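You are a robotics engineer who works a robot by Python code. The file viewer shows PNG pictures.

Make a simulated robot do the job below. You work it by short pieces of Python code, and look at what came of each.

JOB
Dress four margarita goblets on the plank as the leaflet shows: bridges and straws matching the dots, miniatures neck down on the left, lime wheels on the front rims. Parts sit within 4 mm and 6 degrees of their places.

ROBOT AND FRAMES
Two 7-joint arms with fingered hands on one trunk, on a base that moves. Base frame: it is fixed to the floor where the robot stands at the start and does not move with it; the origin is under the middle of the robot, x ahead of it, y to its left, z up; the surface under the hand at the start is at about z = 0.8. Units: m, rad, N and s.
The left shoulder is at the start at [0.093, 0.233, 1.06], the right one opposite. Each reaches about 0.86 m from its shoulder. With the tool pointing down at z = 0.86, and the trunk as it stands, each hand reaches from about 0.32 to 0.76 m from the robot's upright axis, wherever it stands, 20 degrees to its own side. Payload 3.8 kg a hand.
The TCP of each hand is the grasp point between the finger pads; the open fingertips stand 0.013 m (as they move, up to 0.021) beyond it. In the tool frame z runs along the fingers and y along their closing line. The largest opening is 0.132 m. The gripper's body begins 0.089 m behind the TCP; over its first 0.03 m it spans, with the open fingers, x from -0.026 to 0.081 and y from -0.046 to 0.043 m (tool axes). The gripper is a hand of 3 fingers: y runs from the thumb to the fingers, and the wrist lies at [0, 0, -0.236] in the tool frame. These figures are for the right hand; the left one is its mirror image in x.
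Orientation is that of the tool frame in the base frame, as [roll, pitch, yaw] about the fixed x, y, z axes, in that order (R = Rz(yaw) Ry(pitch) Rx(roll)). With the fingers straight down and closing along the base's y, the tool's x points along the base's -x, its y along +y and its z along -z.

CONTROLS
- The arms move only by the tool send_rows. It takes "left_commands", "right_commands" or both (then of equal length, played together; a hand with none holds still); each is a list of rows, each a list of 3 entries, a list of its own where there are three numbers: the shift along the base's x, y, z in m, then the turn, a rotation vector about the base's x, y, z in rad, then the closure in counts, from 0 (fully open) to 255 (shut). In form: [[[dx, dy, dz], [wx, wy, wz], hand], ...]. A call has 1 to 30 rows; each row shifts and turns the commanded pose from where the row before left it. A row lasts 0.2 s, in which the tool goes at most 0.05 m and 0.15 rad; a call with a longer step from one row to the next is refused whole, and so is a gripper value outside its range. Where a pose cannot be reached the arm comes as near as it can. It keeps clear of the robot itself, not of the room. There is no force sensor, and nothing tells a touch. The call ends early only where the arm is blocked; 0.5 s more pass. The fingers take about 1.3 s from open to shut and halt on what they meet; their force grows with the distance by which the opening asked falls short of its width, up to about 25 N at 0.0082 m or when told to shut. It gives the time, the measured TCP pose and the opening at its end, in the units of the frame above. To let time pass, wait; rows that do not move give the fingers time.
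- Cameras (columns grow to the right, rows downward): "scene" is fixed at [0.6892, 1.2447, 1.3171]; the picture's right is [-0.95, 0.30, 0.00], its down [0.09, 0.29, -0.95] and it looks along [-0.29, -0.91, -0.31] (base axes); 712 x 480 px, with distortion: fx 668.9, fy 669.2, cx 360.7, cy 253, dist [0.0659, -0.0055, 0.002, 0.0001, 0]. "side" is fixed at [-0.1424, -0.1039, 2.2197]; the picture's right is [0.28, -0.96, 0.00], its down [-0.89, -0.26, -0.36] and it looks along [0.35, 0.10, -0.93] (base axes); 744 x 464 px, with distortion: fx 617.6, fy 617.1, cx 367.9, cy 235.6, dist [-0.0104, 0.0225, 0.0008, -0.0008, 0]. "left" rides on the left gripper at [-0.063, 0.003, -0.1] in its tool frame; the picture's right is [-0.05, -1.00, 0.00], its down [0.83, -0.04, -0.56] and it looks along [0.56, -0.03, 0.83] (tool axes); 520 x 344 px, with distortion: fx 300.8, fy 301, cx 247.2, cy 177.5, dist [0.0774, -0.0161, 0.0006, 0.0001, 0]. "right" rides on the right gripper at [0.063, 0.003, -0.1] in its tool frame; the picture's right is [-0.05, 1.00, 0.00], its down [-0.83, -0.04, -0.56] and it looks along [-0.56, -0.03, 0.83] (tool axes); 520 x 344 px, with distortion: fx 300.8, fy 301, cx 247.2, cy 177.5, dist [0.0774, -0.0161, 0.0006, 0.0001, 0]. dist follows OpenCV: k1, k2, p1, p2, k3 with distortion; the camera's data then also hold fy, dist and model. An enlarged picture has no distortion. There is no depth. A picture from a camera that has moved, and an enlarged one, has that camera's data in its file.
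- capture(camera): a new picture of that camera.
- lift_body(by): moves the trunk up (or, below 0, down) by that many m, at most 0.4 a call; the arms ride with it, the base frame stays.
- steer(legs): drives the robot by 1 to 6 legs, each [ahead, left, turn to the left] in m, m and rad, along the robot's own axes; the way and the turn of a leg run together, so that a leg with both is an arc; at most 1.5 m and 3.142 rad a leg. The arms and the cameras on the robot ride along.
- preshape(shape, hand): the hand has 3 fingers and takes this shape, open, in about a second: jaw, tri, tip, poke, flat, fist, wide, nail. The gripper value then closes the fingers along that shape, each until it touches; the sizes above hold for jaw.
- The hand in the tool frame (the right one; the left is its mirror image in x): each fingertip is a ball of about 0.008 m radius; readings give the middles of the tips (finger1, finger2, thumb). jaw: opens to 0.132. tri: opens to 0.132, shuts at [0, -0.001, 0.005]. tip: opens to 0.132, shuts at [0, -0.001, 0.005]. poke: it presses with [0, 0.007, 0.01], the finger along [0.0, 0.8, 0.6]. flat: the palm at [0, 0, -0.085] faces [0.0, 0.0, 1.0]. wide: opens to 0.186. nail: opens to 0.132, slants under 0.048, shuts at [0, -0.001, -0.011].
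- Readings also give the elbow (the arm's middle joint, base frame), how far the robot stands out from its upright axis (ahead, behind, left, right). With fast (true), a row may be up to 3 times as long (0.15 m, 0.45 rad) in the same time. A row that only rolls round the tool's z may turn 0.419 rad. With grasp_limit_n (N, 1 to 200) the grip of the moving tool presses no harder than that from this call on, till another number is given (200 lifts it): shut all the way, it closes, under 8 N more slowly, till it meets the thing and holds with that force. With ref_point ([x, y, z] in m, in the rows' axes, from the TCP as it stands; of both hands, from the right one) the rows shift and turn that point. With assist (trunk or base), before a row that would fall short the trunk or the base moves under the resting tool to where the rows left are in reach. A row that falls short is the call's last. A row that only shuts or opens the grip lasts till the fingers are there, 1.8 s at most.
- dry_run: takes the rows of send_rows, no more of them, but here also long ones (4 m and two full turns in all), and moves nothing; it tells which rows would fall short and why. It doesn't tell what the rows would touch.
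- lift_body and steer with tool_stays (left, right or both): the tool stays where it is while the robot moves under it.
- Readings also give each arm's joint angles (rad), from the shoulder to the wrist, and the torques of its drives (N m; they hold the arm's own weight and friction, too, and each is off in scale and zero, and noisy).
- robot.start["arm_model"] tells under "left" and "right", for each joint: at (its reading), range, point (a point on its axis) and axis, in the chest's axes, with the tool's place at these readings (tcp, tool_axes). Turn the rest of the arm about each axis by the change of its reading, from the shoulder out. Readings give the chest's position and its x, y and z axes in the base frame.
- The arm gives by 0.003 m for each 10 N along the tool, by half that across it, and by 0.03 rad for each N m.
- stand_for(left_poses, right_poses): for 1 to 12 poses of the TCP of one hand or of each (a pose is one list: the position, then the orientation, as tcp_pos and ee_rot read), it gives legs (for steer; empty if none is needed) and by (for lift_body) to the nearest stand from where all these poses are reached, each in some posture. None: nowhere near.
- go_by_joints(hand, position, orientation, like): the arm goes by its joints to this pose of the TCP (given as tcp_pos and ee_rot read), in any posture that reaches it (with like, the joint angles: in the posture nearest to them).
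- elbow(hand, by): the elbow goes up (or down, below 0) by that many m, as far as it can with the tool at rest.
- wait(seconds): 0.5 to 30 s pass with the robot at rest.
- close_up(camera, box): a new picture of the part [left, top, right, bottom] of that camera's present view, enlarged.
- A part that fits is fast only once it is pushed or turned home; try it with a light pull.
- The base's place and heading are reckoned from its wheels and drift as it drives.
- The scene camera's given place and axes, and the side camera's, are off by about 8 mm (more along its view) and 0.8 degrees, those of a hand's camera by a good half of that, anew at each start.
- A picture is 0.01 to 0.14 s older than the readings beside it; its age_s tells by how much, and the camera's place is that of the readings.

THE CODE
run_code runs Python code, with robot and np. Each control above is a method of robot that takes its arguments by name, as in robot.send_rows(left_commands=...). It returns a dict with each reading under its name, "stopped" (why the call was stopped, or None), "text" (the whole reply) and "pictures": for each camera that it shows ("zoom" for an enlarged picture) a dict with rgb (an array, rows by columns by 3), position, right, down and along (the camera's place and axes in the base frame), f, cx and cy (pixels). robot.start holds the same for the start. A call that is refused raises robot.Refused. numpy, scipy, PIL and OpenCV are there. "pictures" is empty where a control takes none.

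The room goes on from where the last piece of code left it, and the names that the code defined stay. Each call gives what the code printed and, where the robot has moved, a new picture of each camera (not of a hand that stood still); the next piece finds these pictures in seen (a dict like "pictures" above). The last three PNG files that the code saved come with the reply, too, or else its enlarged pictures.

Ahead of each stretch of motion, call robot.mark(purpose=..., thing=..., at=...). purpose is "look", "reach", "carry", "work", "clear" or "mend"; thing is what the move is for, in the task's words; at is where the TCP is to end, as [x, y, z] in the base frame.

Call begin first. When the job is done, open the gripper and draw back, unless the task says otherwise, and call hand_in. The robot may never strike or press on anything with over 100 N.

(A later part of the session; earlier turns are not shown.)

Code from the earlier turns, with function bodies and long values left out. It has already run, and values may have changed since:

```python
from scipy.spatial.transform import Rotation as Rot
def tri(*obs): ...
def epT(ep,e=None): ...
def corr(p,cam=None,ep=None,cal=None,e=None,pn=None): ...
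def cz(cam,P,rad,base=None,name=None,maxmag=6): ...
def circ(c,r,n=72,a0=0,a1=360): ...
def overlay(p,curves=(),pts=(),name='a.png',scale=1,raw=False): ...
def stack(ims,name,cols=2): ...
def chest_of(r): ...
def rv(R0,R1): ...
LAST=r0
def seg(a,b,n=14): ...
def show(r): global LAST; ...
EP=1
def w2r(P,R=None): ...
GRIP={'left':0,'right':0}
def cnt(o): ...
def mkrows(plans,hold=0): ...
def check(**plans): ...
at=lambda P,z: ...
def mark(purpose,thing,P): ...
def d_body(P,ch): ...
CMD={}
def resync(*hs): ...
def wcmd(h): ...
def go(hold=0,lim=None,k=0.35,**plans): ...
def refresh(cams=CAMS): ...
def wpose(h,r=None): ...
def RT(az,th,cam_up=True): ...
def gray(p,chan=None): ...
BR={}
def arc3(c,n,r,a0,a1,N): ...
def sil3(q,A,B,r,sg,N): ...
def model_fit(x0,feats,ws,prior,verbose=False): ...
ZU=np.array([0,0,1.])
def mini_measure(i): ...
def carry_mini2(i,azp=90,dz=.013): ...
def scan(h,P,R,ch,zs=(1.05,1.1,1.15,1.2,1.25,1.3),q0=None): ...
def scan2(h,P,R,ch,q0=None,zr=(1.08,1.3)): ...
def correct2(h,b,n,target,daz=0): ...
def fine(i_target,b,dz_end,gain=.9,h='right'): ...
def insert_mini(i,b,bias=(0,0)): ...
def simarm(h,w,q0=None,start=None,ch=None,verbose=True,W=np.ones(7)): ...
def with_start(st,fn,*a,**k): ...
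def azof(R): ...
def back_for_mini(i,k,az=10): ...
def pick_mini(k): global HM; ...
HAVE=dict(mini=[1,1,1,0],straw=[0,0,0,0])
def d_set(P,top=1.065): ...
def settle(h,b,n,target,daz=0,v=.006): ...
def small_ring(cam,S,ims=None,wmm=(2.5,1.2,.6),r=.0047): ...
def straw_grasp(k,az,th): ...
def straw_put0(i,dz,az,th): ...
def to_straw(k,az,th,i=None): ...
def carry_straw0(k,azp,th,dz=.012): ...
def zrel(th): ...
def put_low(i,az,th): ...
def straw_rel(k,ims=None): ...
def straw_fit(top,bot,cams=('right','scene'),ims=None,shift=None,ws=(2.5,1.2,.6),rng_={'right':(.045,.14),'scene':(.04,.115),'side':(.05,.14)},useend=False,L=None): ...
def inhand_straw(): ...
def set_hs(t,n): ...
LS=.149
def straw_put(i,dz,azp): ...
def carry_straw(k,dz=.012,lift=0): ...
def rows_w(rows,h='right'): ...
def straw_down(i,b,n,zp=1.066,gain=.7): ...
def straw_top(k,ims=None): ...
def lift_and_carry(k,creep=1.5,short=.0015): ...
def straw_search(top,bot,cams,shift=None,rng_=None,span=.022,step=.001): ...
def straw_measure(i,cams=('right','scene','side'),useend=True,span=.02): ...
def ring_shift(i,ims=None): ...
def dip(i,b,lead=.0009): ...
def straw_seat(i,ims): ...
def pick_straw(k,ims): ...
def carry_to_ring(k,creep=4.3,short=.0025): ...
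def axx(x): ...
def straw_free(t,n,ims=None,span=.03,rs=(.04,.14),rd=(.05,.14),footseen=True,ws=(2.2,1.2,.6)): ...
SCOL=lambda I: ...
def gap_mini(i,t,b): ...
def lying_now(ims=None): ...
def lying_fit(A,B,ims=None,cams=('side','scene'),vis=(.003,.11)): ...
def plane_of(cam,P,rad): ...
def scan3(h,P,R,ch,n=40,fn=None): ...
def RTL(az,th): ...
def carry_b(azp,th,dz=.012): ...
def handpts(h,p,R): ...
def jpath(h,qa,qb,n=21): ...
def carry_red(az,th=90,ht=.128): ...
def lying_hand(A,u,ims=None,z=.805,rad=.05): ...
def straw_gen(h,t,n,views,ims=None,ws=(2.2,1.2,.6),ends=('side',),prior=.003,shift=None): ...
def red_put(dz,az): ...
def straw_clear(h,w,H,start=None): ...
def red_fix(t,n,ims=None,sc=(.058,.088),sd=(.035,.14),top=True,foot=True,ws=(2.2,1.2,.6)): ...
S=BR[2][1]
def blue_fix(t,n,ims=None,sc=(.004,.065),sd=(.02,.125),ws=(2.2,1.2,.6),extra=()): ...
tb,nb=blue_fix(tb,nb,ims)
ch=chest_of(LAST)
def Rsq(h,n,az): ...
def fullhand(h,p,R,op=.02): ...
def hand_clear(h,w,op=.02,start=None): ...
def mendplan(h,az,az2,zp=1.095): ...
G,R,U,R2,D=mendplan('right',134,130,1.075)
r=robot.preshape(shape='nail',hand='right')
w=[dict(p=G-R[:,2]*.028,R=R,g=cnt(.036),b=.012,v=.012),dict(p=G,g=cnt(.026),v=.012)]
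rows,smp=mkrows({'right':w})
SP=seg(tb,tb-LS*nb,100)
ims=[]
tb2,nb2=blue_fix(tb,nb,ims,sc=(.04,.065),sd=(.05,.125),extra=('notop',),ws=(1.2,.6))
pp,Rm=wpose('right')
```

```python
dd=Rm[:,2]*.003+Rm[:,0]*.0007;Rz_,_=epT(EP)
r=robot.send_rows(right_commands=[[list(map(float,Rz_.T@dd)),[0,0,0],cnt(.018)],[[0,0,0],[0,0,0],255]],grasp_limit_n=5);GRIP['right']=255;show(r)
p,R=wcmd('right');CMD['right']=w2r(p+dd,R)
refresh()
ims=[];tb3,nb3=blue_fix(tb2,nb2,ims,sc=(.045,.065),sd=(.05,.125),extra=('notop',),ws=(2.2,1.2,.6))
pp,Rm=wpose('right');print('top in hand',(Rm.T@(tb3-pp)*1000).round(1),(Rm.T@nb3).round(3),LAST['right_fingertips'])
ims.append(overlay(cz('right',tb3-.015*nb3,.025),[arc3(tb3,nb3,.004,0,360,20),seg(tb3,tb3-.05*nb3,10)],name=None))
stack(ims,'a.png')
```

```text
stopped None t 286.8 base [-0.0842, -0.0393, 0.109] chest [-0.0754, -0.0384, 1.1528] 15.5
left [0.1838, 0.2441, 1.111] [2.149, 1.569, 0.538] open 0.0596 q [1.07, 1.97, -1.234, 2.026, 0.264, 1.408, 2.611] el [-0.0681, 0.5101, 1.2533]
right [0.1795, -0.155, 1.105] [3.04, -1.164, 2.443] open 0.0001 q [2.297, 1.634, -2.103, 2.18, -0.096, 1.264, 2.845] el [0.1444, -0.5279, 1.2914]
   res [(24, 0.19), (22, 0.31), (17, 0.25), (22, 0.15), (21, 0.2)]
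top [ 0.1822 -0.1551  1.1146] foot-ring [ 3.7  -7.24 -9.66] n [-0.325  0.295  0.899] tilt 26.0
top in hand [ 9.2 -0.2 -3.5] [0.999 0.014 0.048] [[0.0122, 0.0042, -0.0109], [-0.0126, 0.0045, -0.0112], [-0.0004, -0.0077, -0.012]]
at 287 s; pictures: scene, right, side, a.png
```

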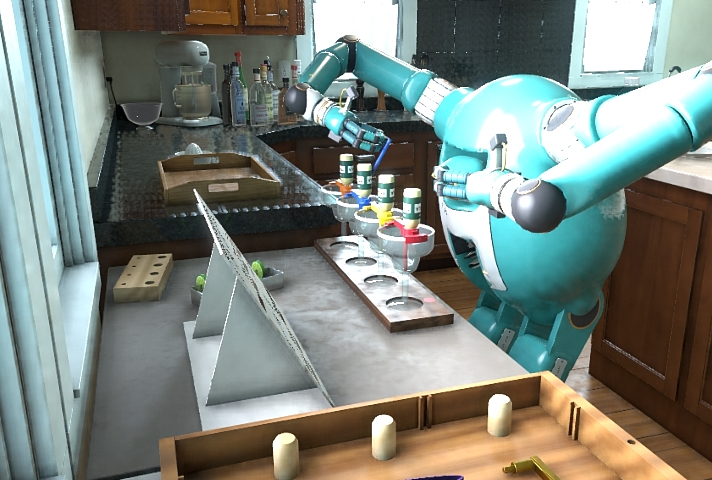

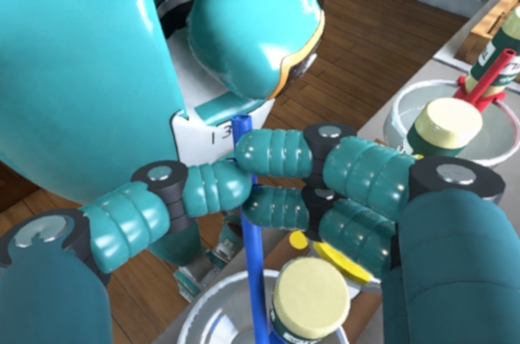

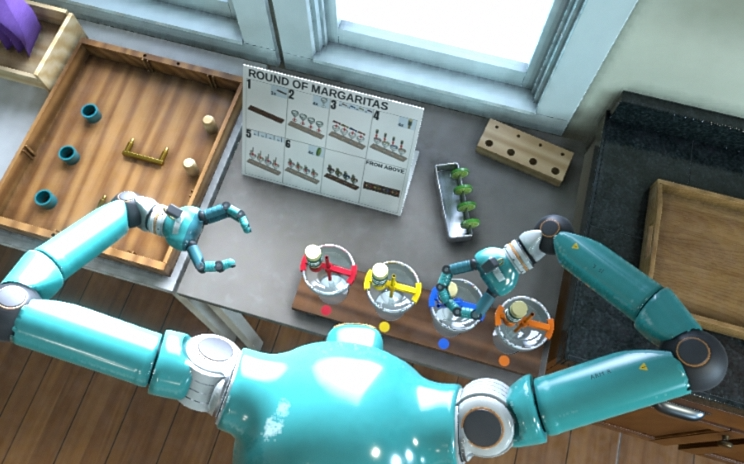

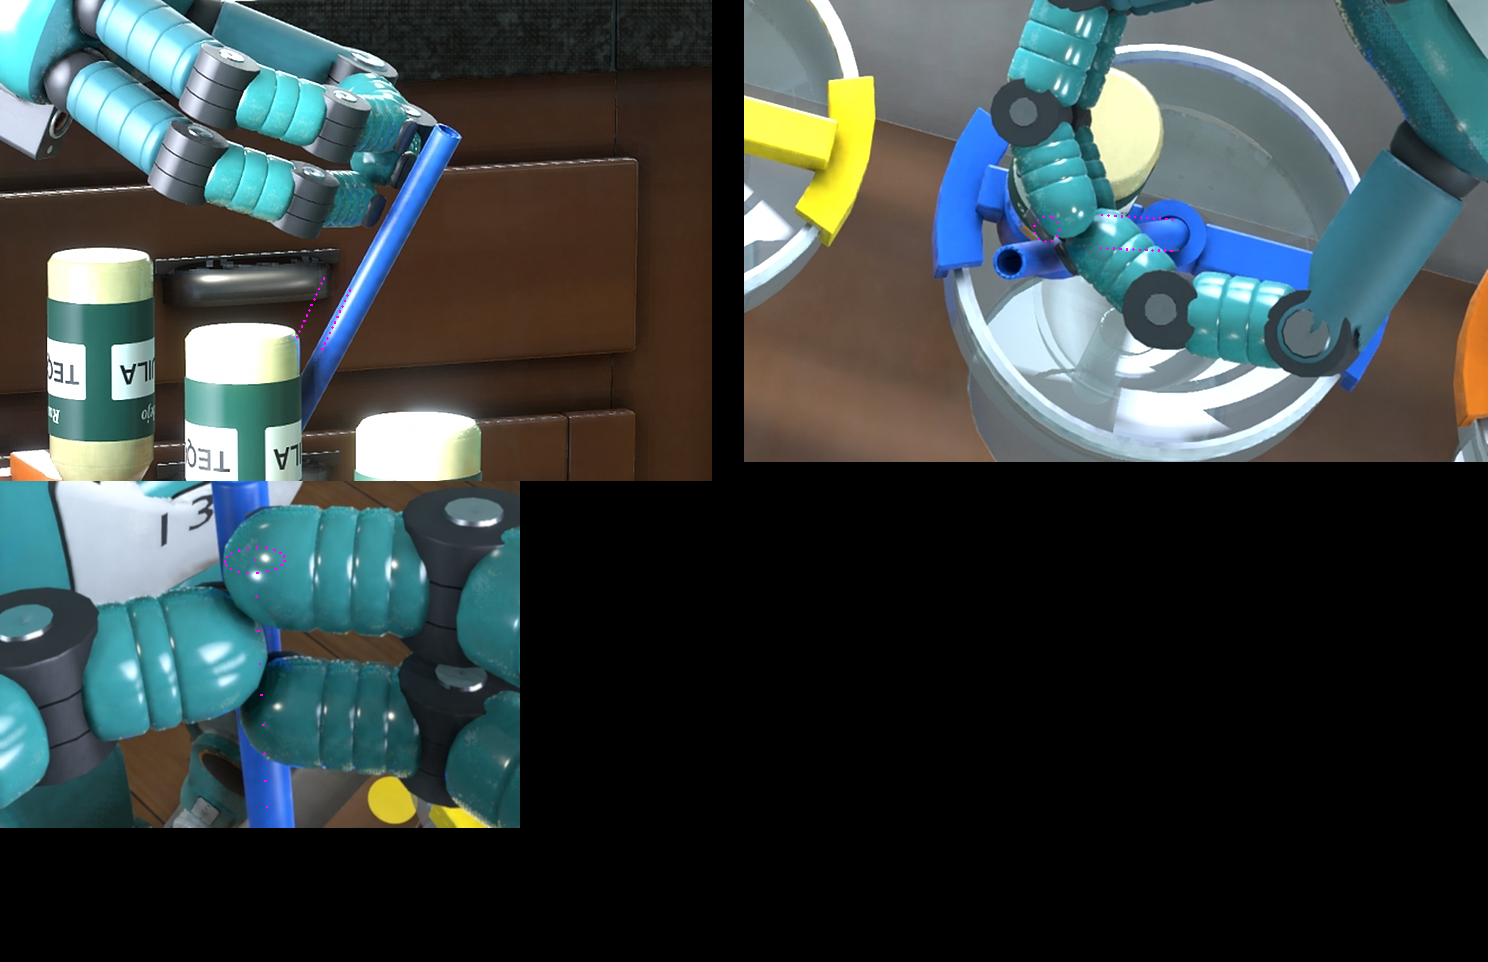

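```python
pa=cz('scene',tb2-nb2*.04,.055,maxmag=8);pb=cz('side',tb2-nb2*.075,.04,maxmag=8)
tb4,e=tri((corr(pa),(449,131)),(corr(pb),(266,263)));print(tb4,e)
nb4=tb4-S;nb4/=np.linalg.norm(nb4)
ims=[];tb4,nb4=blue_fix(tb4,nb4,ims,sc=(.015,.075),sd=(.118,.135))
print('top in hand',(Rm.T@(tb4-pp)*1000).round(1),(Rm.T@nb4).round(3),'lean azimuth',np.degrees(np.arctan2(nb4[1],nb4[0])))
ims.append(cz('right',S,.02));ims.append(cz('left',S+[-.03,.02,.08],.06));stack(ims,'a.png')
```

```text
[ 0.1709 -0.1487  1.1182] [0.0, 0.0]
   res [(24, 0.1), (24, 0.01), (24, 0.04), (24, 0.24), (12, 0.01), (24, 0.02)]
top [ 0.171  -0.1484  1.1185] foot-ring [ 0.7  -0.66 -2.46] n [-0.38   0.296  0.877] tilt 28.8
top in hand [17.9 -3.2  6.5] [ 0.995 -0.025  0.093] lean azimuth 142.08508915225718
at 287 s; pictures: a.png
```

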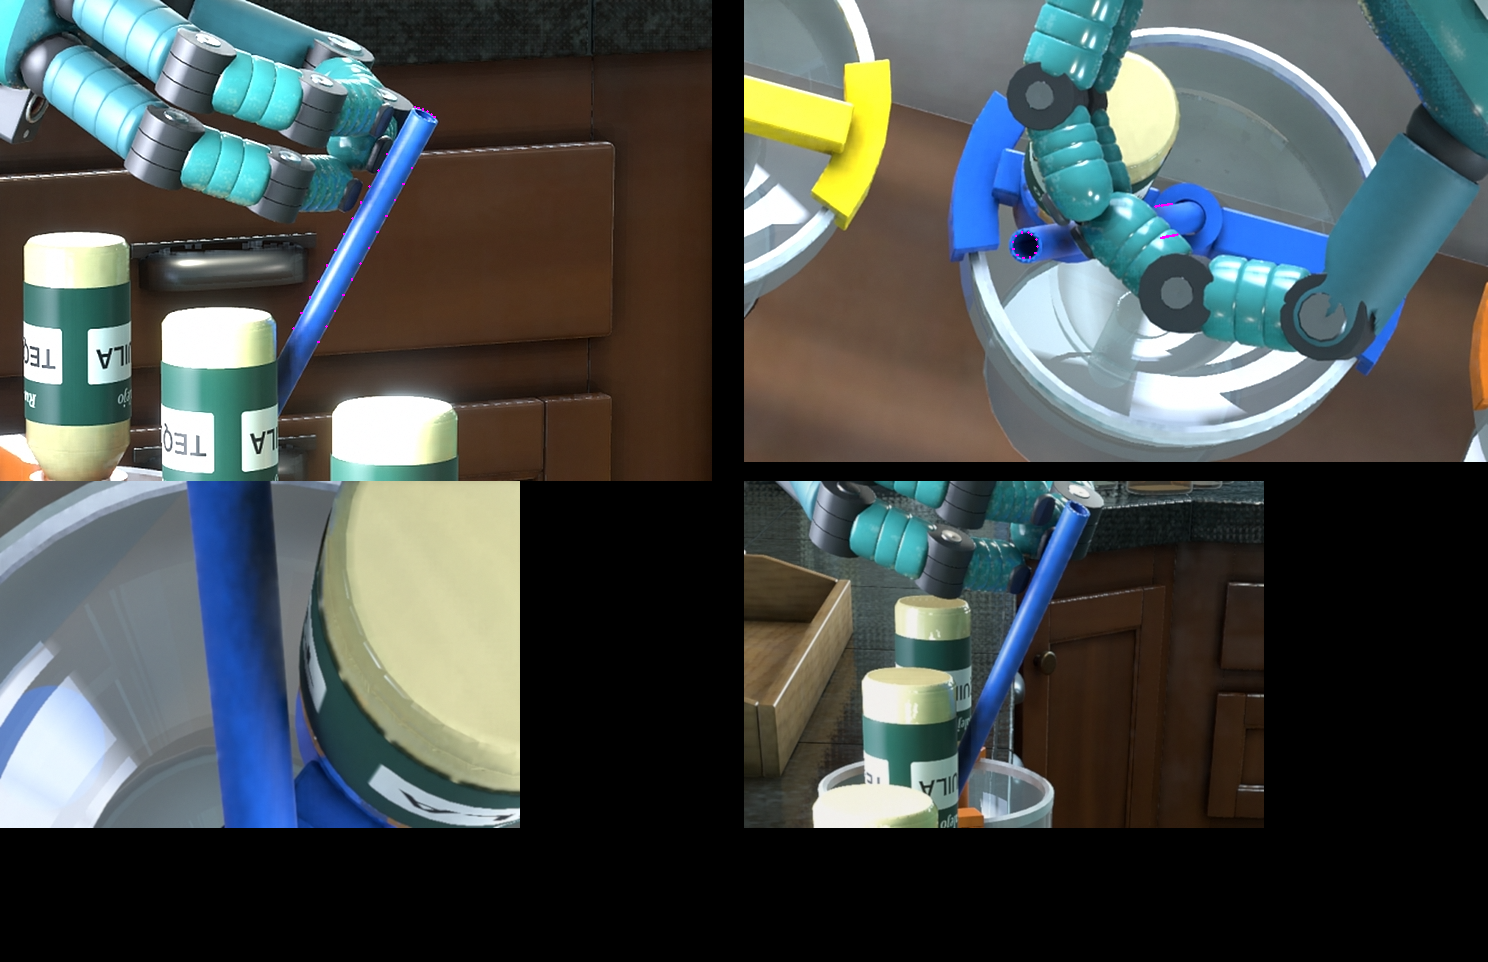

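```python
Ft=S+[0,0,-.0025];La=.119;AZL=142.
def cage(th,az):
    n=np.array([np.sin(np.radians(th))*np.cos(np.radians(AZL)),np.sin(np.radians(th))*np.sin(np.radians(AZL)),np.cos(np.radians(th))]);R=Rsq('right',n,az)
    return Ft+La*n+.0215*R[:,2]+.002*R[:,1],R
pc,Rc=wcmd('right');pp,Rm=wpose('right');print('cmd-actual',(pc-pp)*1000)
Pc,Rcg=cage(33.2,139)
def interp(Ra,Rb,s): return Rot.from_rotvec(rv(Ra,Rb)*s).as_matrix()@Ra
d=Pc-pp;ax=(d@nb4)*nb4;rest=d-ax;print('axial',d@nb4,'across',np.linalg.norm(rest))
K=[(pp+ax*.3-.0012*Rm[:,2],interp(Rm,Rcg,.2),cnt(.036)),(pp+ax*.65-.0005*Rm[:,2],interp(Rm,Rcg,.45),cnt(.036)),(pp+ax*.9+rest*.5,interp(Rm,Rcg,.75),cnt(.036)),(Pc,Rcg,cnt(.03)),(Pc,Rcg,255)]
for th in(30.5,27.5,24,20,16,12,8.5,5.5,3,1.2,0): K.append((*cage(th,134+5*th/33),255))
SP=seg(tb4,tb4-LS*nb4,150)
for p,R,g in K:
    P,r_=fullhand('right',p,R,.132*(1-g/255));a=d_set(P)-r_;b_=d_body(P,ch)-r_
    print(p.round(4),'set %.3f(%d) body %.3f'%(a.min(),a.argmin(),b_.min()),'straw in tool',(R.T@(tb4-(LS-La)*nb4-p)*1000).round(1))
def torows(K,h='right',start=None):
    p0,R0=start or wcmd(h);Rz_,_=epT(EP);rows=[]
    for p,R,g in K:
        rows.append([list(map(float,Rz_.T@(p-p0))),list(map(float,Rz_.T@rv(R0,R))),int(g)]);p0,R0=p,R
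    return rows
rows=torows(K);rows[4][:2]=[[0,0,0],[0,0,0]]
print([(round(np.linalg.norm(x[0]),3),round(np.linalg.norm(x[1]),3)) for x in rows])
simarm('right',[dict(p=p,R=R) for p,R,g in (K[3],K[9],K[-1])])
print(robot.dry_run(right_commands=rows)['text'][:400])
```

```text
cmd-actual [-0.4207  0.454  -0.9315]
axial -0.013099693837375545 across 0.036572368376651766
[ 0.1851 -0.157   1.1018] set 0.023(0) body 0.114 straw in tool [-7.9 -2.5  5.6]
[ 0.1864 -0.1579  1.0975] set 0.019(0) body 0.114 straw in tool [-3.1 -2.5  5.4]
[ 0.1751 -0.1482  1.0856] set 0.015(0) body 0.097 straw in tool [ -0.2  -1.7 -13.3]
[ 0.1633 -0.1383  1.0757] set 0.022(2) body 0.080 straw in tool [ -0.9  -1.7 -31.5]
[ 0.1633 -0.1383  1.0757] set 0.020(2) body 0.080 straw in tool [ -0.9  -1.7 -31.5]
[ 0.1667 -0.1408  1.0795] set 0.020(2) body 0.085 straw in tool [ -0.5  -1.9 -26. ]
[ 0.1707 -0.1437  1.0835] set 0.017(1) body 0.091 straw in tool [ -0.4  -2.3 -19.8]
[ 0.1756 -0.1473  1.0878] set 0.015(1) body 0.098 straw in tool [ -0.8  -2.8 -12.6]
[ 0.1814 -0.1515  1.0924] set 0.014(1) body 0.106 straw in tool [-1.7 -3.6 -4.4]
[ 0.1874 -0.1559  1.0963] set 0.015(1) body 0.115 straw in tool [-3.2 -4.5  3.7]
[ 0.1937 -0.1605  1.0998] set 0.017(1) body 0.124 straw in tool [-5.2 -5.7 11.7]
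[ 0.1993 -0.1646  1.1024] set 0.018(1) body 0.132 straw in tool [-7.5 -6.8 18.5]
[ 0.2042 -0.1682  1.1042] set 0.019(1) body 0.139 straw in tool [-9.7 -7.9 24.2]
[ 0.2084 -0.1712  1.1055] set 0.020(1) body 0.144 straw in tool [-11.8  -8.8  28.8]
[ 0.2114 -0.1734  1.1063] set 0.020(1) body 0.148 straw in tool [-13.5  -9.5  32.1]
[ 0.2134 -0.1749  1.1068] set 0.020(1) body 0.150 straw in tool [-14.6 -10.   34.2]
[(np.float64(0.004), np.float64(0.035)), (np.float64(0.005), np.float64(0.048)), (np.float64(0.019), np.float64(0.058)), (np.float64(0.018), np.float64(0.048)), (np.float64(0.0), np.float64(0.0)), (np.float64(0.006), np.float64(0.048)), (np.float64(0.006), np.float64(0.053)), (np.float64(0.007), np.float64(0.062)), (np.float64(0.008), np.float64(0.071)), (np.float64(0.008), np.float64(0.071)), (np.float64(0.008), np.float64(0.071)), (np.float64(0.007), np.float64(0.062)), (np.float64(0.006), np.float64(0.053)), (np.float64(0.005), np.float64(0.044)), (np.float64(0.004), np.float64(0.032)), (np.float64(0.003), np.float64(0.021))]
 rows 9 maxerr 0.0000 max q4 2.23 min margins [0.64 0.95 0.45 0.28 2.67 0.49 0.11] clear set 0.101 leaf 0.361
  elbow z [1.29 1.3  1.28 1.27 1.26] end q [ 2.03  1.52 -2.12  1.97  0.19  1.51  2.58] el [ 0.181 -0.515  1.262]
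every row is in reach
right fingertips at the last pose, as now bent (base frame): [[0.22, -0.181, 1.119], [0.22, -0.181, 1.095], [0.212, -0.19, 1.107]]
at 287 s; pictures: scene, side
```

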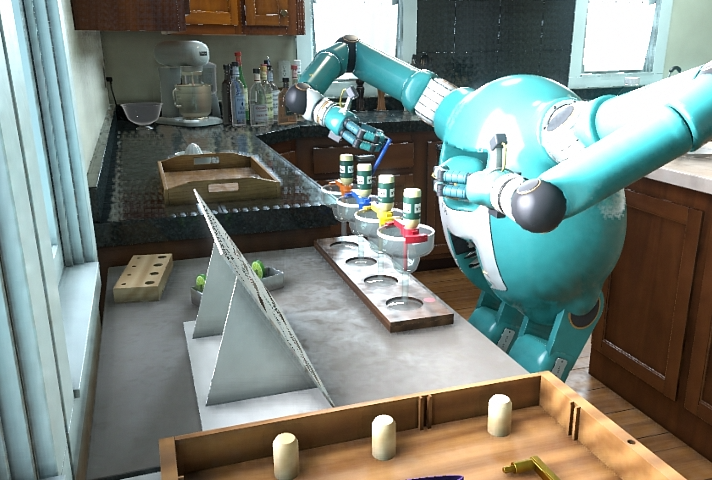

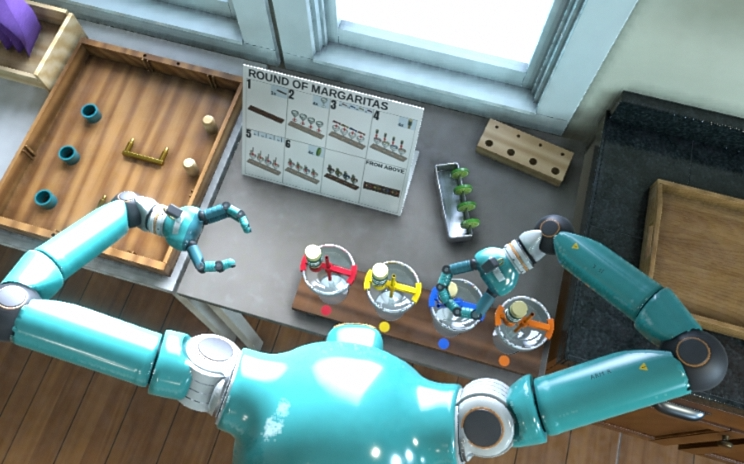

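```python
mark('mend','blue straw',K[-1][0])
r=robot.send_rows(right_commands=rows[:5],grasp_limit_n=10);GRIP['right']=255;show(r);CMD['right']=w2r(K[4][0],K[4][1])
refresh()
pp,Rm=wpose('right');print((pp-K[4][0])*1000,LAST['right_fingertips'])
ims=[overlay(cz('scene',tb4-nb4*.04,.055,maxmag=8),[seg(tb4,tb4-LS*nb4,12)],name=None),overlay(cz('side',tb4-nb4*.075,.04,maxmag=8),[seg(tb4,tb4-LS*nb4,12)],name=None)];stack(ims,'a.png')
```

```text
stopped None t 289.9 base [-0.0842, -0.0393, 0.109] chest [-0.0754, -0.0384, 1.1528] 15.5
left [0.1838, 0.2441, 1.111] [2.169, 1.568, 0.557] open 0.0596 q [1.07, 1.97, -1.234, 2.026, 0.264, 1.408, 2.611] el [-0.0681, 0.5101, 1.2533]
right [0.1608, -0.1385, 1.0756] [3.094, -0.994, 2.467] open 0.0001 q [2.339, 1.55, -2.087, 2.265, -0.232, 1.15, 2.932] el [0.1607, -0.5115, 1.3049]
[ 0.2995 -0.0855 -0.1   ] [[0.0115, 0.0025, -0.0124], [-0.0119, 0.0029, -0.0118], [-0.0001, -0.0059, -0.0132]]
at 290 s; pictures: scene, right, side, a.png
```

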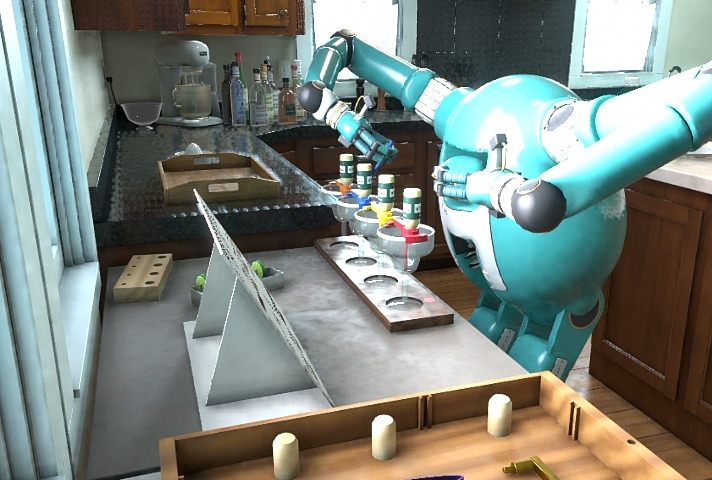

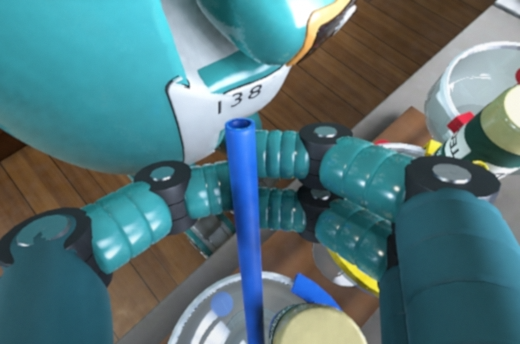

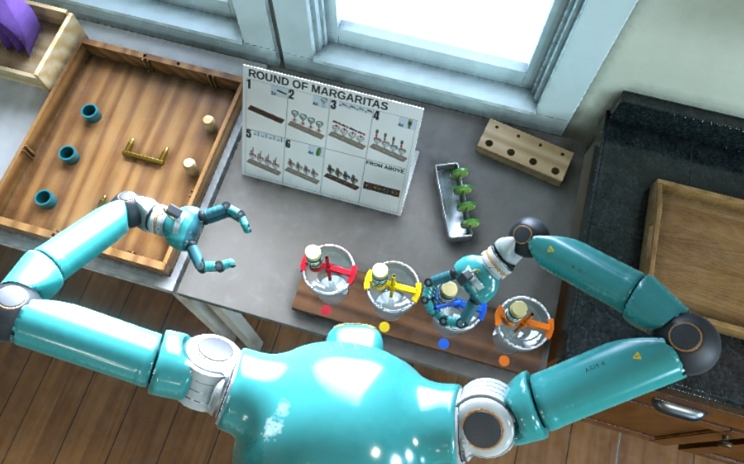

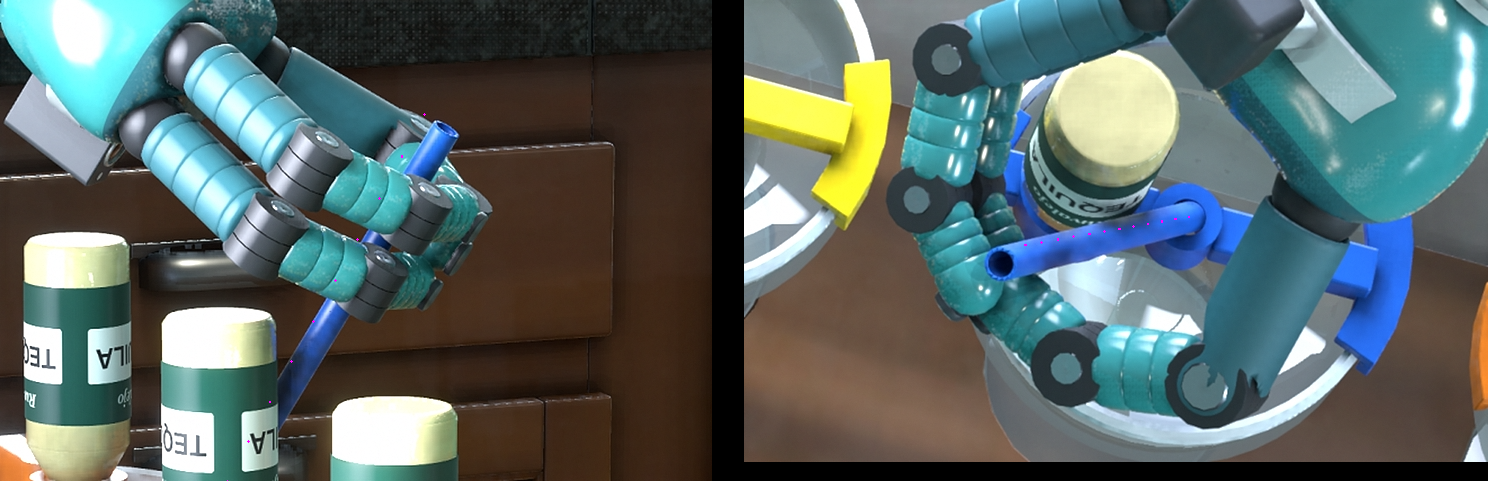

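```python
pa=cz('scene',tb4-nb4*.04,.055,maxmag=8);pb=cz('side',tb4-nb4*.075,.04,maxmag=8)
tb5,e=tri((corr(pa),(447,130)),(corr(pb),(1001-744,264)));print(tb5,e)
nb5=tb5-S;nb5/=np.linalg.norm(nb5)
ims=[];tb5,nb5=blue_fix(tb5,nb5,ims,sc=(.065,.085),sd=(.02,.135))
print('top in hand',(Rm.T@(tb5-pp)*1000).round(1),(Rm.T@nb5).round(3),'lean azimuth',np.degrees(np.arctan2(nb5[1],nb5[0])))
print('at fingers',(Rm.T@(tb5-.03*nb5-pp)*1000).round(1))
stack(ims,'a.png')
```

```text
[ 0.1662 -0.1442  1.1145] [0.0002, 0.0002]
   res [(24, 0.09), (23, 0.04), (24, 0.12), (24, 0.03), (12, 0.03), (24, 0.03)]
top [ 0.1663 -0.1441  1.115 ] foot-ring [ 0.8  -0.94 -2.02] n [-0.412  0.327  0.851] tilt 31.7
top in hand [ 30.   -1.5 -26.3] [ 1.     0.001 -0.023] lean azimuth 141.60224645387655
at fingers [ -0.   -1.5 -25.6]
at 290 s; pictures: a.png
```

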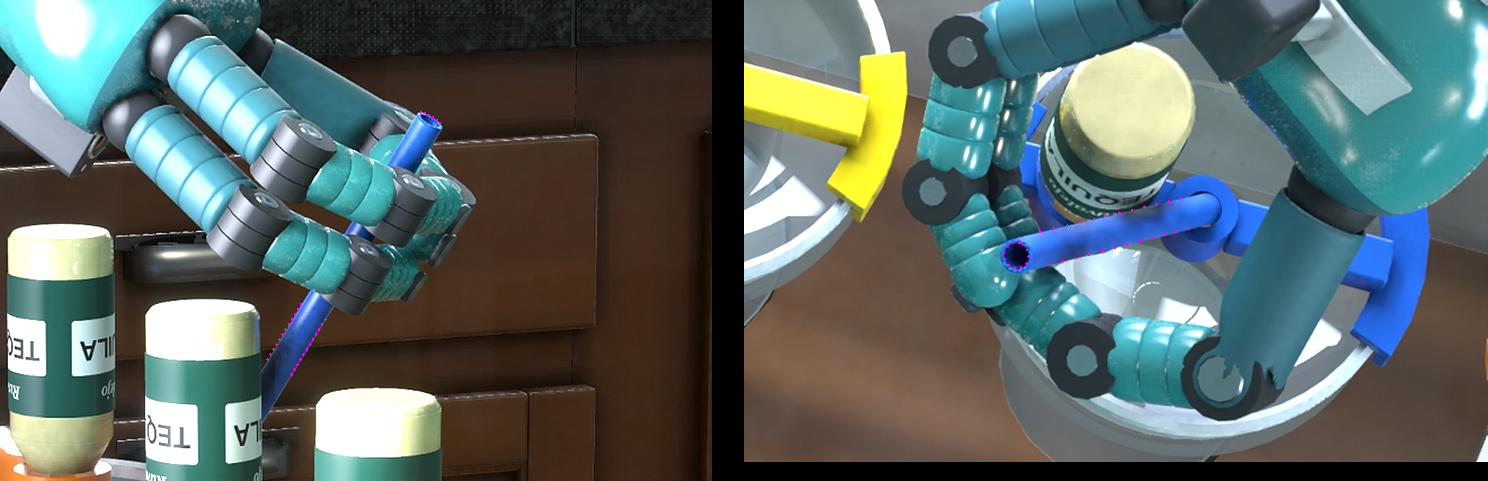

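```python
K2=[]
for th,L in((31,.118),(28,.117),(24.5,.116),(20.5,.115),(16.5,.114),(13,.113),(10,.112),(7.3,.111),(5,.110),(3.1,.109),(1.5,.108)):
    La=L;K2.append((*cage(th,134+5*th/33),255))
print([round((d_set(P)-r_).min(),3) for P,r_ in [fullhand('right',p,R,0) for p,R,g in K2]])
rows=torows(K2)
r=robot.send_rows(right_commands=rows);show(r);CMD['right']=w2r(K2[-1][0],K2[-1][1])
refresh();ims=[];straw_seat(2,ims);ims.append(cz('scene',S+[0,0,.06],.08));stack(ims,'a.png')
```

```text
[np.float64(0.019), np.float64(0.016), np.float64(0.012), np.float64(0.01), np.float64(0.009), np.float64(0.01), np.float64(0.011), np.float64(0.011), np.float64(0.01), np.float64(0.01), np.float64(0.009)]
stopped None t 292.4 base [-0.0842, -0.0393, 0.109] chest [-0.0754, -0.0385, 1.1528] 15.5
left [0.1838, 0.244, 1.111] [2.215, 1.569, 0.601] open 0.0596 q [1.07, 1.97, -1.234, 2.026, 0.264, 1.408, 2.611] el [-0.0681, 0.5101, 1.2533]
right [0.208, -0.1747, 1.095] [2.959, -1.543, 2.524] open 0.0001 q [1.995, 1.515, -2.091, 1.977, 0.154, 1.489, 2.573] el [0.1825, -0.5169, 1.2606]
at 292 s; pictures: scene, right, side, a.png
```

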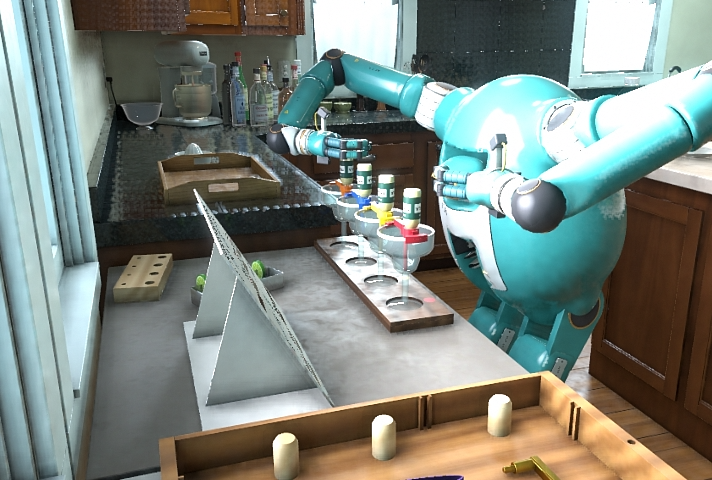

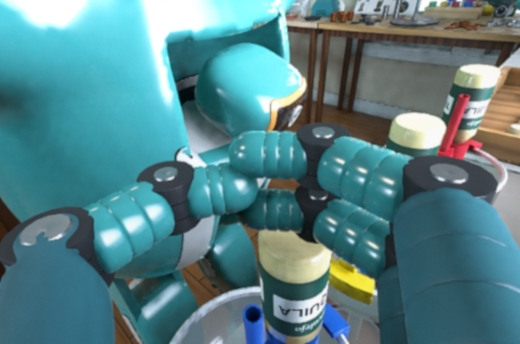

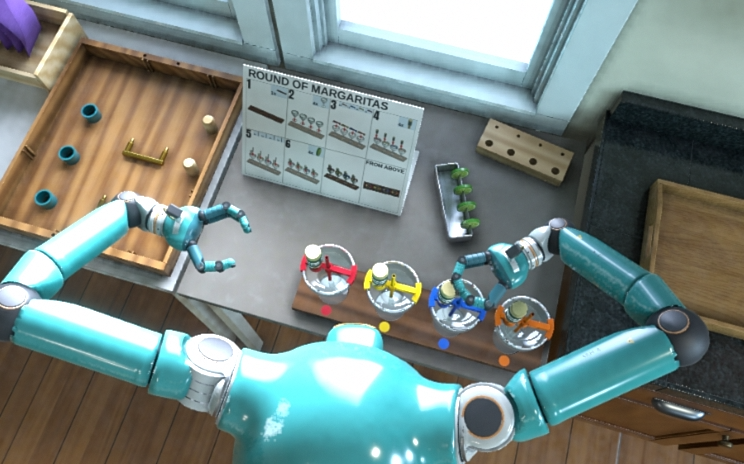

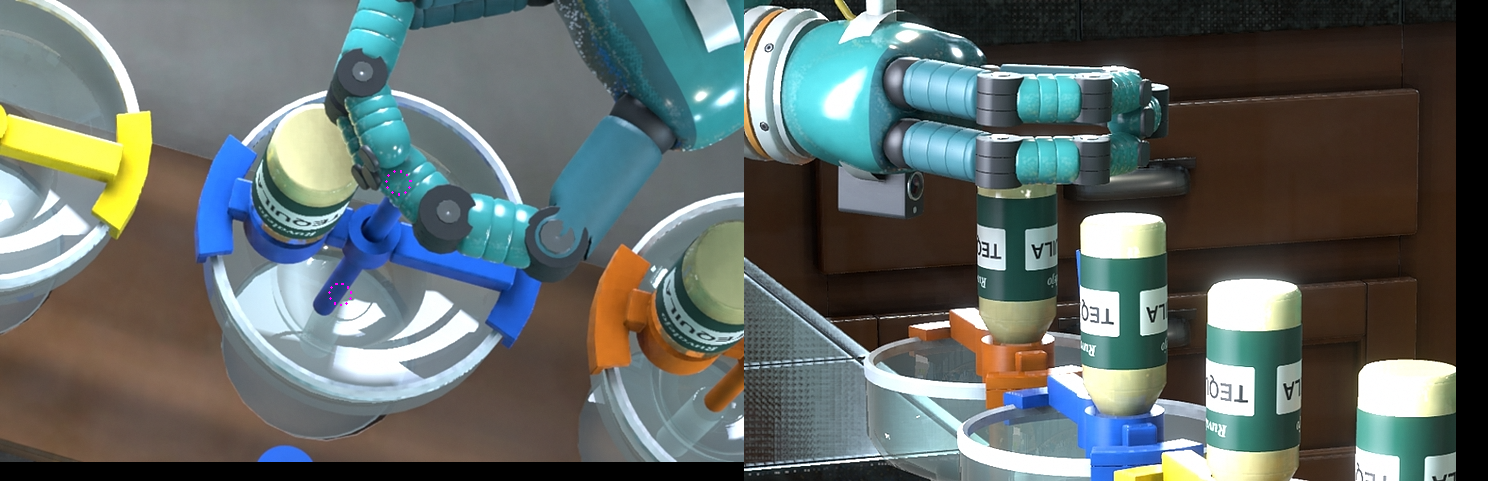

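```python
HAVE['straw'][2]=1
def straw_pose(i,ims=None,x0=(0,0),up=True,lo=(.905,.955),hi=(1.0,1.04),extra=None):
    "axis pivots in the ring; lean from the side camera"
    S_=BR[i][1];piv=S_-[0,0,.006]
    def ax(x):
        n=np.r_[x[:2],.085];n/=np.linalg.norm(n);return piv+np.r_[x[2:4],0],n
    def P(x,z): c,n=ax(x);return c+n*(z-c[2])/n[2]
    p=cz('side',S_-[0,0,.015],.04,maxmag=8);q,g=corr(p),gray(p);F=[]
    for sg in(1,-1):
        F.append((q,g,lambda x,q,sg=sg:sil3(q,P(x,lo[0]),P(x,lo[1]),.004,sg,24),1))
        if hi: F.append((q,g,lambda x,q,sg=sg:sil3(q,P(x,hi[0]),P(x,hi[1]),.004,sg,24),1))
    def endarc(x,q):
        c=P(x,.899);n_=ax(x)[1];v=c-q['position'];v/=np.linalg.norm(v);e1=-n_-(-n_@v)*v;e1=e1-(e1@n_)*n_;e1/=np.linalg.norm(e1);e2=np.cross(n_,e1);a=np.radians(np.linspace(-55,55,12))
        return c+.004*(np.cos(a)[:,None]*e1+np.sin(a)[:,None]*e2)
    F.append((q,g,endarc,1))
    if up: F.append((q,g,lambda x,q:arc3(P(x,1.048),ax(x)[1],.003,0,360,24),1))
    x=model_fit(np.r_[x0,0,0],F,(3,2,1.2,.6),np.array([.01,.01,.0004,.0004]),True);c,n=ax(x)
    print(i,'tilt',np.degrees(np.arccos(n[2])).round(1),'foot',((P(x,.899)-S_)[:2]*1000).round(1),'top',((P(x,1.048)-S_)[:2]*1000).round(1))
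    if ims is not None: ims.append(overlay(q,[fn(x,q)[::2] for _,_,fn,_ in F],name=None,raw=True))
    return P(x,1.048),n
ims=[]
straw_pose(0,ims);straw_pose(1,ims);tB,nB=straw_pose(2,ims,x0=(.005,-.005),up=False,hi=(.997,1.015));straw_pose(3,ims)
stack(ims,'a.png')
```

```text
res [(24, 0.1), (24, 0.08), (23, 0.1), (24, 0.18), (12, 0.04), (24, 0.03)]
0 tilt 0.6 foot [-1.   1.3] top [-0.2 -0.2]
   res [(24, 0.06), (24, 0.1), (21, 0.08), (24, 0.06), (12, 0.03), (24, 0.03)]
1 tilt 0.0 foot [-0.4  0.2] top [-0.3  0.2]
   res [(24, 0.06), (24, 0.15), (23, 0.07), (24, 0.1), (12, 0.02)]
2 tilt 5.4 foot [-5.6  5.1] top [ 4.4 -4.7]
   res [(24, 0.06), (24, 0.11), (24, 0.07), (24, 0.02), (12, 0.02), (24, 0.05)]
3 tilt 0.0 foot [-0.7  0.3] top [-0.6  0.3]
at 292 s; pictures: a.png
```

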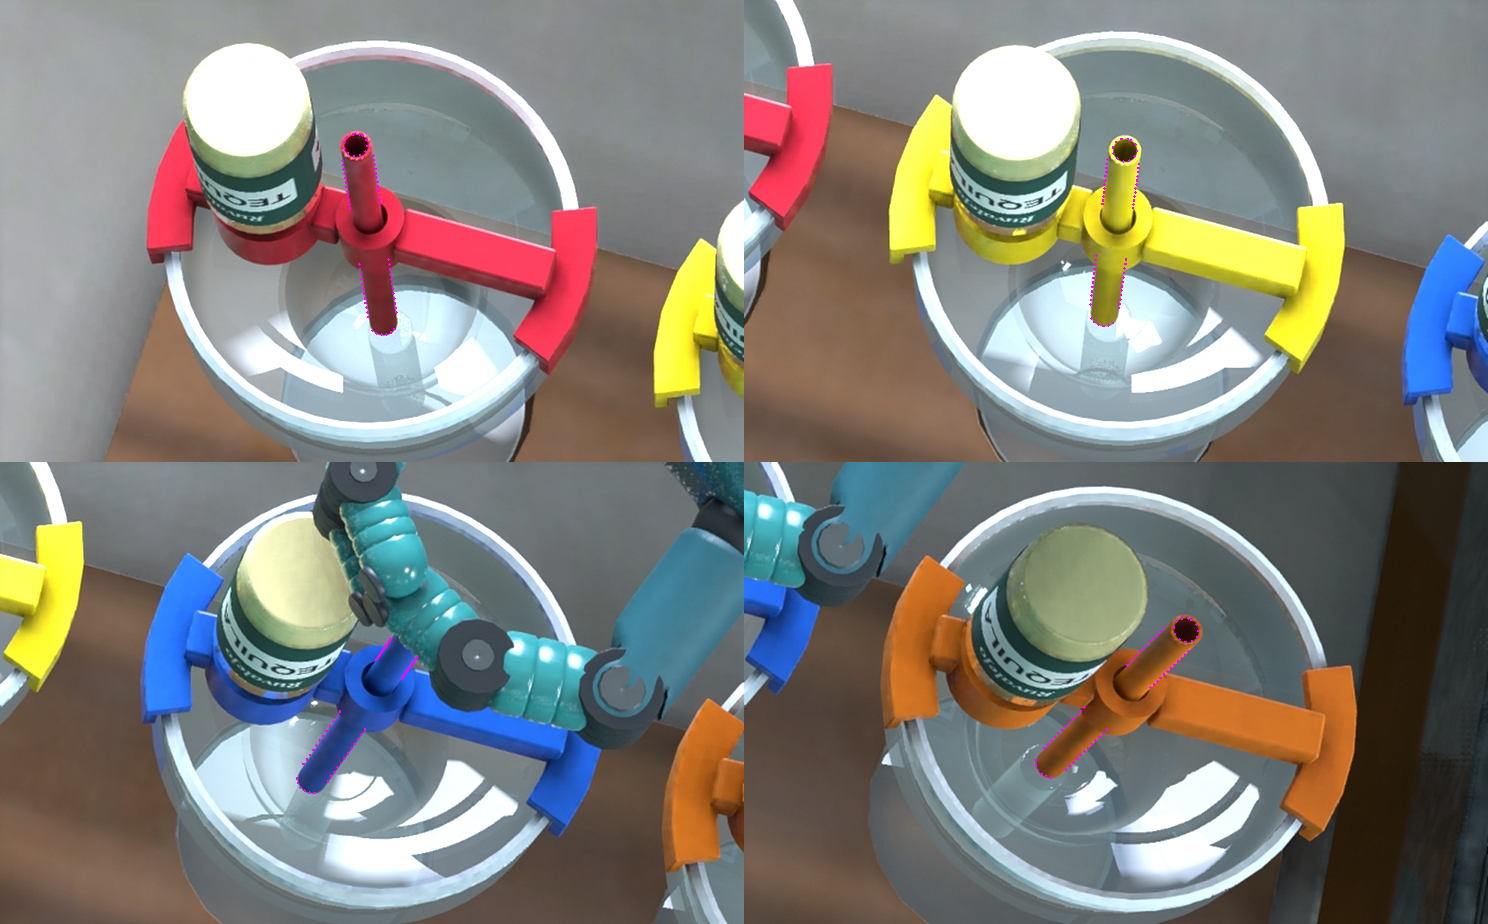

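```python
ims=[]
p=cz('right',tB,.012);q,g=corr(p),gray(p)
ims.append(overlay(p,[arc3(tB,nB,.004,0,360,20)],name=None));stack(ims,'a.png')
Rn=RT(140,90);u=np.r_[(S-tB)[:2],0];u/=np.linalg.norm(u)
def nud(top): return at(top,1.053)-.0028*Rn[:,2]-.003*Rn[:,1]
N0=nud(tB)-u*.005;N1=nud(S+u*.0008)
pc,Rc=wcmd('right')
w=[dict(p=at(N0,1.088),R=Rn,b=.012,v=.016),dict(p=N0,b=.002,v=.014),dict(p=N1,v=.005)]
print(N0,N1);simarm('right',w)
HAVE['straw'][2]=0;print(hand_clear('right',w,op=-.008).round(3));HAVE['straw'][2]=1
check(right=w)
```

```text
[ 0.2349 -0.2043  1.053 ] [ 0.2266 -0.1953  1.053 ]
 rows 8 maxerr 0.0000 max q4 1.93 min margins [0.98 1.07 0.46 0.58 2.71 0.32 0.43] clear set 0.092 leaf 0.335
  elbow z [1.26 1.25 1.24 1.23] end q [ 1.88  1.39 -2.1   1.8   0.11  1.64  2.47] el [ 0.216 -0.494  1.235]
[[ 0.009  1.     0.147  8.   ]
 [ 0.007  1.     0.157  4.   ]
 [ 0.011  1.     0.172  4.   ]
 [ 0.012 10.     0.184  5.   ]
 [ 0.004 10.     0.186  5.   ]
 [ 0.003 10.     0.187  5.   ]
 [ 0.004 10.     0.185  5.   ]
 [ 0.007 10.     0.18   5.   ]
 [ 0.006  1.     0.176  5.   ]]
8 rows: every row is in reach
at 292 s; pictures: scene, side, a.png
```

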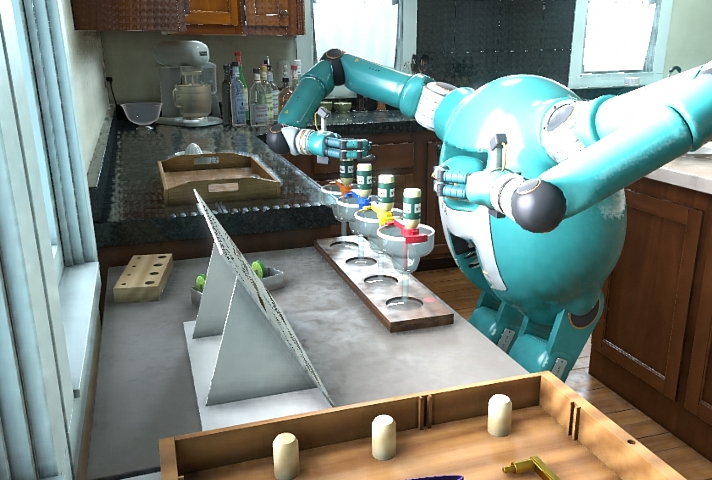

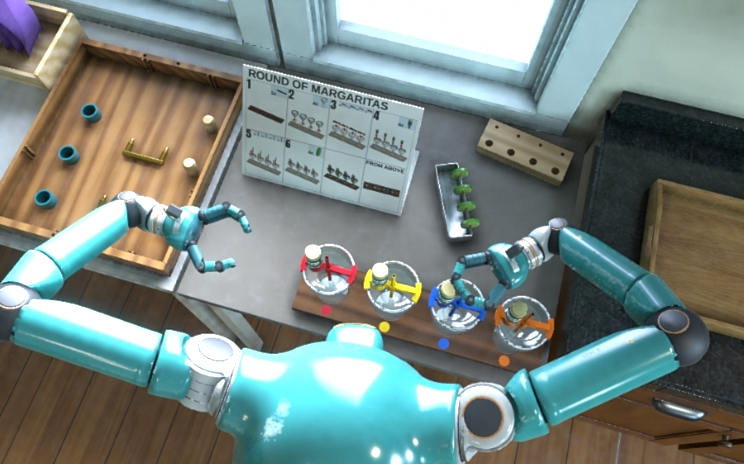

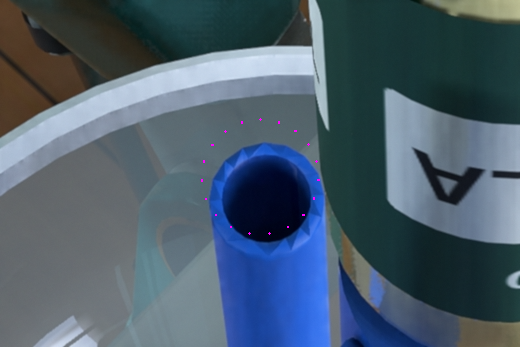

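```python
pp,Rm=wpose('right')
p=cz('side',pp-Rm[:,2]*.04,.055,maxmag=8);q=corr(p)
P,r_=fullhand('right',pp,Rm,-.008)
im=overlay(p,[circ(c+[0,0,.008],rr,16) for c,rr in zip(P[4:12],r_[4:12])],name=None)
im.resize((1116,696)).save('a.png')
for az in(140,143,146,149):
    Rn=RT(az,90);tB2=tB-u*.0012
    N0=nud(tB2)-u*.004;N1=nud(S+u*.0008)
    w=[dict(p=at(N0,1.088),R=Rn,b=.012,v=.016),dict(p=N0,b=.002,v=.014),dict(p=N1,v=.005)]
    HAVE['straw'][2]=0;print(az,hand_clear('right',w,op=-.008)[:,:2].round(3).tolist());HAVE['straw'][2]=1
```

```text
140 [[0.009, 1.0], [0.007, 1.0], [0.011, 1.0], [0.012, 10.0], [0.004, 10.0], [0.003, 10.0], [0.004, 10.0], [0.007, 10.0], [0.006, 1.0]]
143 [[0.009, 1.0], [0.008, 1.0], [0.009, 1.0], [0.015, 1.0], [0.009, 10.0], [0.004, 10.0], [0.004, 10.0], [0.006, 10.0], [0.008, 10.0], [0.005, 5.0]]
146 [[0.009, 1.0], [0.008, 1.0], [0.008, 1.0], [0.014, 1.0], [0.012, 10.0], [0.007, 10.0], [0.007, 10.0], [0.008, 10.0], [0.008, 5.0], [0.004, 5.0]]
149 [[0.009, 1.0], [0.008, 1.0], [0.007, 1.0], [0.012, 1.0], [0.014, 1.0], [0.01, 10.0], [0.009, 10.0], [0.01, 10.0], [0.007, 1.0], [0.003, 1.0]]
at 292 s; pictures: a.png
```

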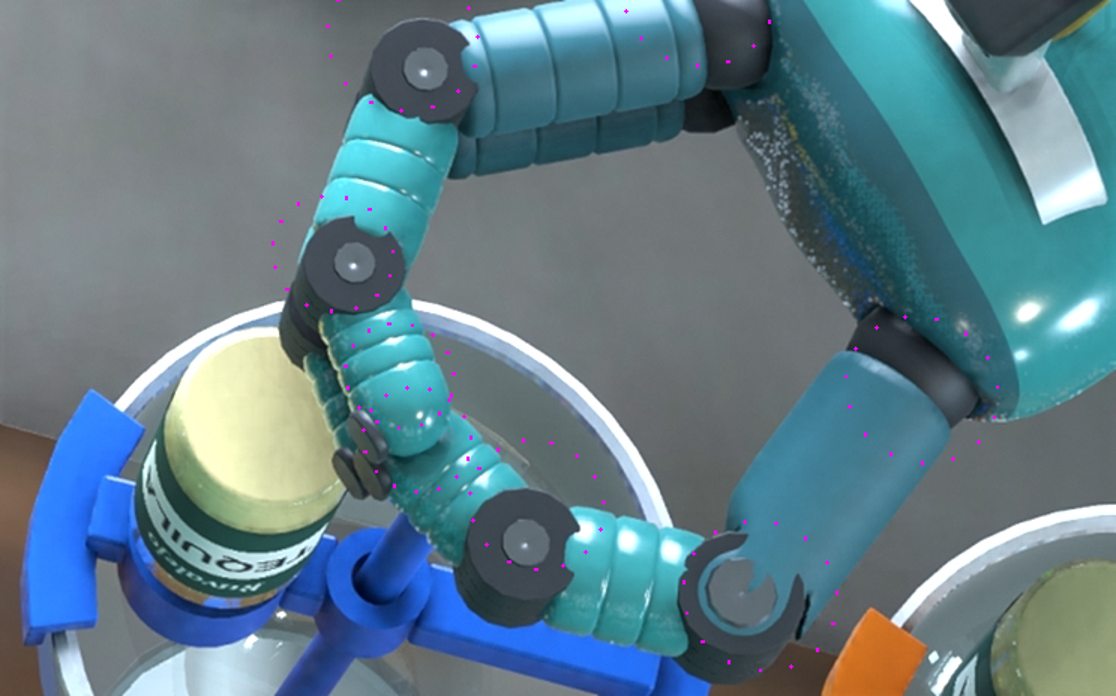

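```python
Rn=RT(144,90)
def nud(top): return at(top,1.053)-.0022*Rn[:,2]-.002*Rn[:,1]
N0=nud(tB2)-u*.0045;N1=nud(S+u*.0003)
w=[dict(p=at(N0,1.088),R=Rn,b=.010,v=.016),dict(p=N0,b=.002,v=.014),dict(p=N1,v=.005)]
mark('mend','blue straw',N1)
go(right=w,k=0);refresh()
ims=[];tB3,nB3=straw_pose(2,ims,x0=(.001,-.001),up=False,hi=(.997,1.01));ims.append(cz('right',at(S,1.048),.03));stack(ims,'a.png')
```

```text
stopped None t 294.5 base [-0.0842, -0.0393, 0.109] chest [-0.0745, -0.0389, 1.1527] 15.8
left [0.1838, 0.2441, 1.1109] [2.179, 1.569, 0.568] open 0.0596 q [1.073, 1.979, -1.23, 2.03, 0.267, 1.412, 2.611] el [-0.0681, 0.5101, 1.2533]
right [0.2233, -0.1941, 1.0534] [-2.115, -1.566, 1.486] open 0.0001 q [1.908, 1.34, -2.112, 1.777, 0.093, 1.682, 2.466] el [0.2286, -0.4798, 1.2339]
  err right [-0.3  1.   0.4] [-0.27  0.02  0.15] n 9
   res [(24, 0.06), (24, 0.08), (23, 0.07), (24, 0.17), (12, 0.03)]
2 tilt 2.8 foot [-2.8  2.4] top [ 2.6 -2.4]
at 295 s; pictures: scene, right, side, a.png
```

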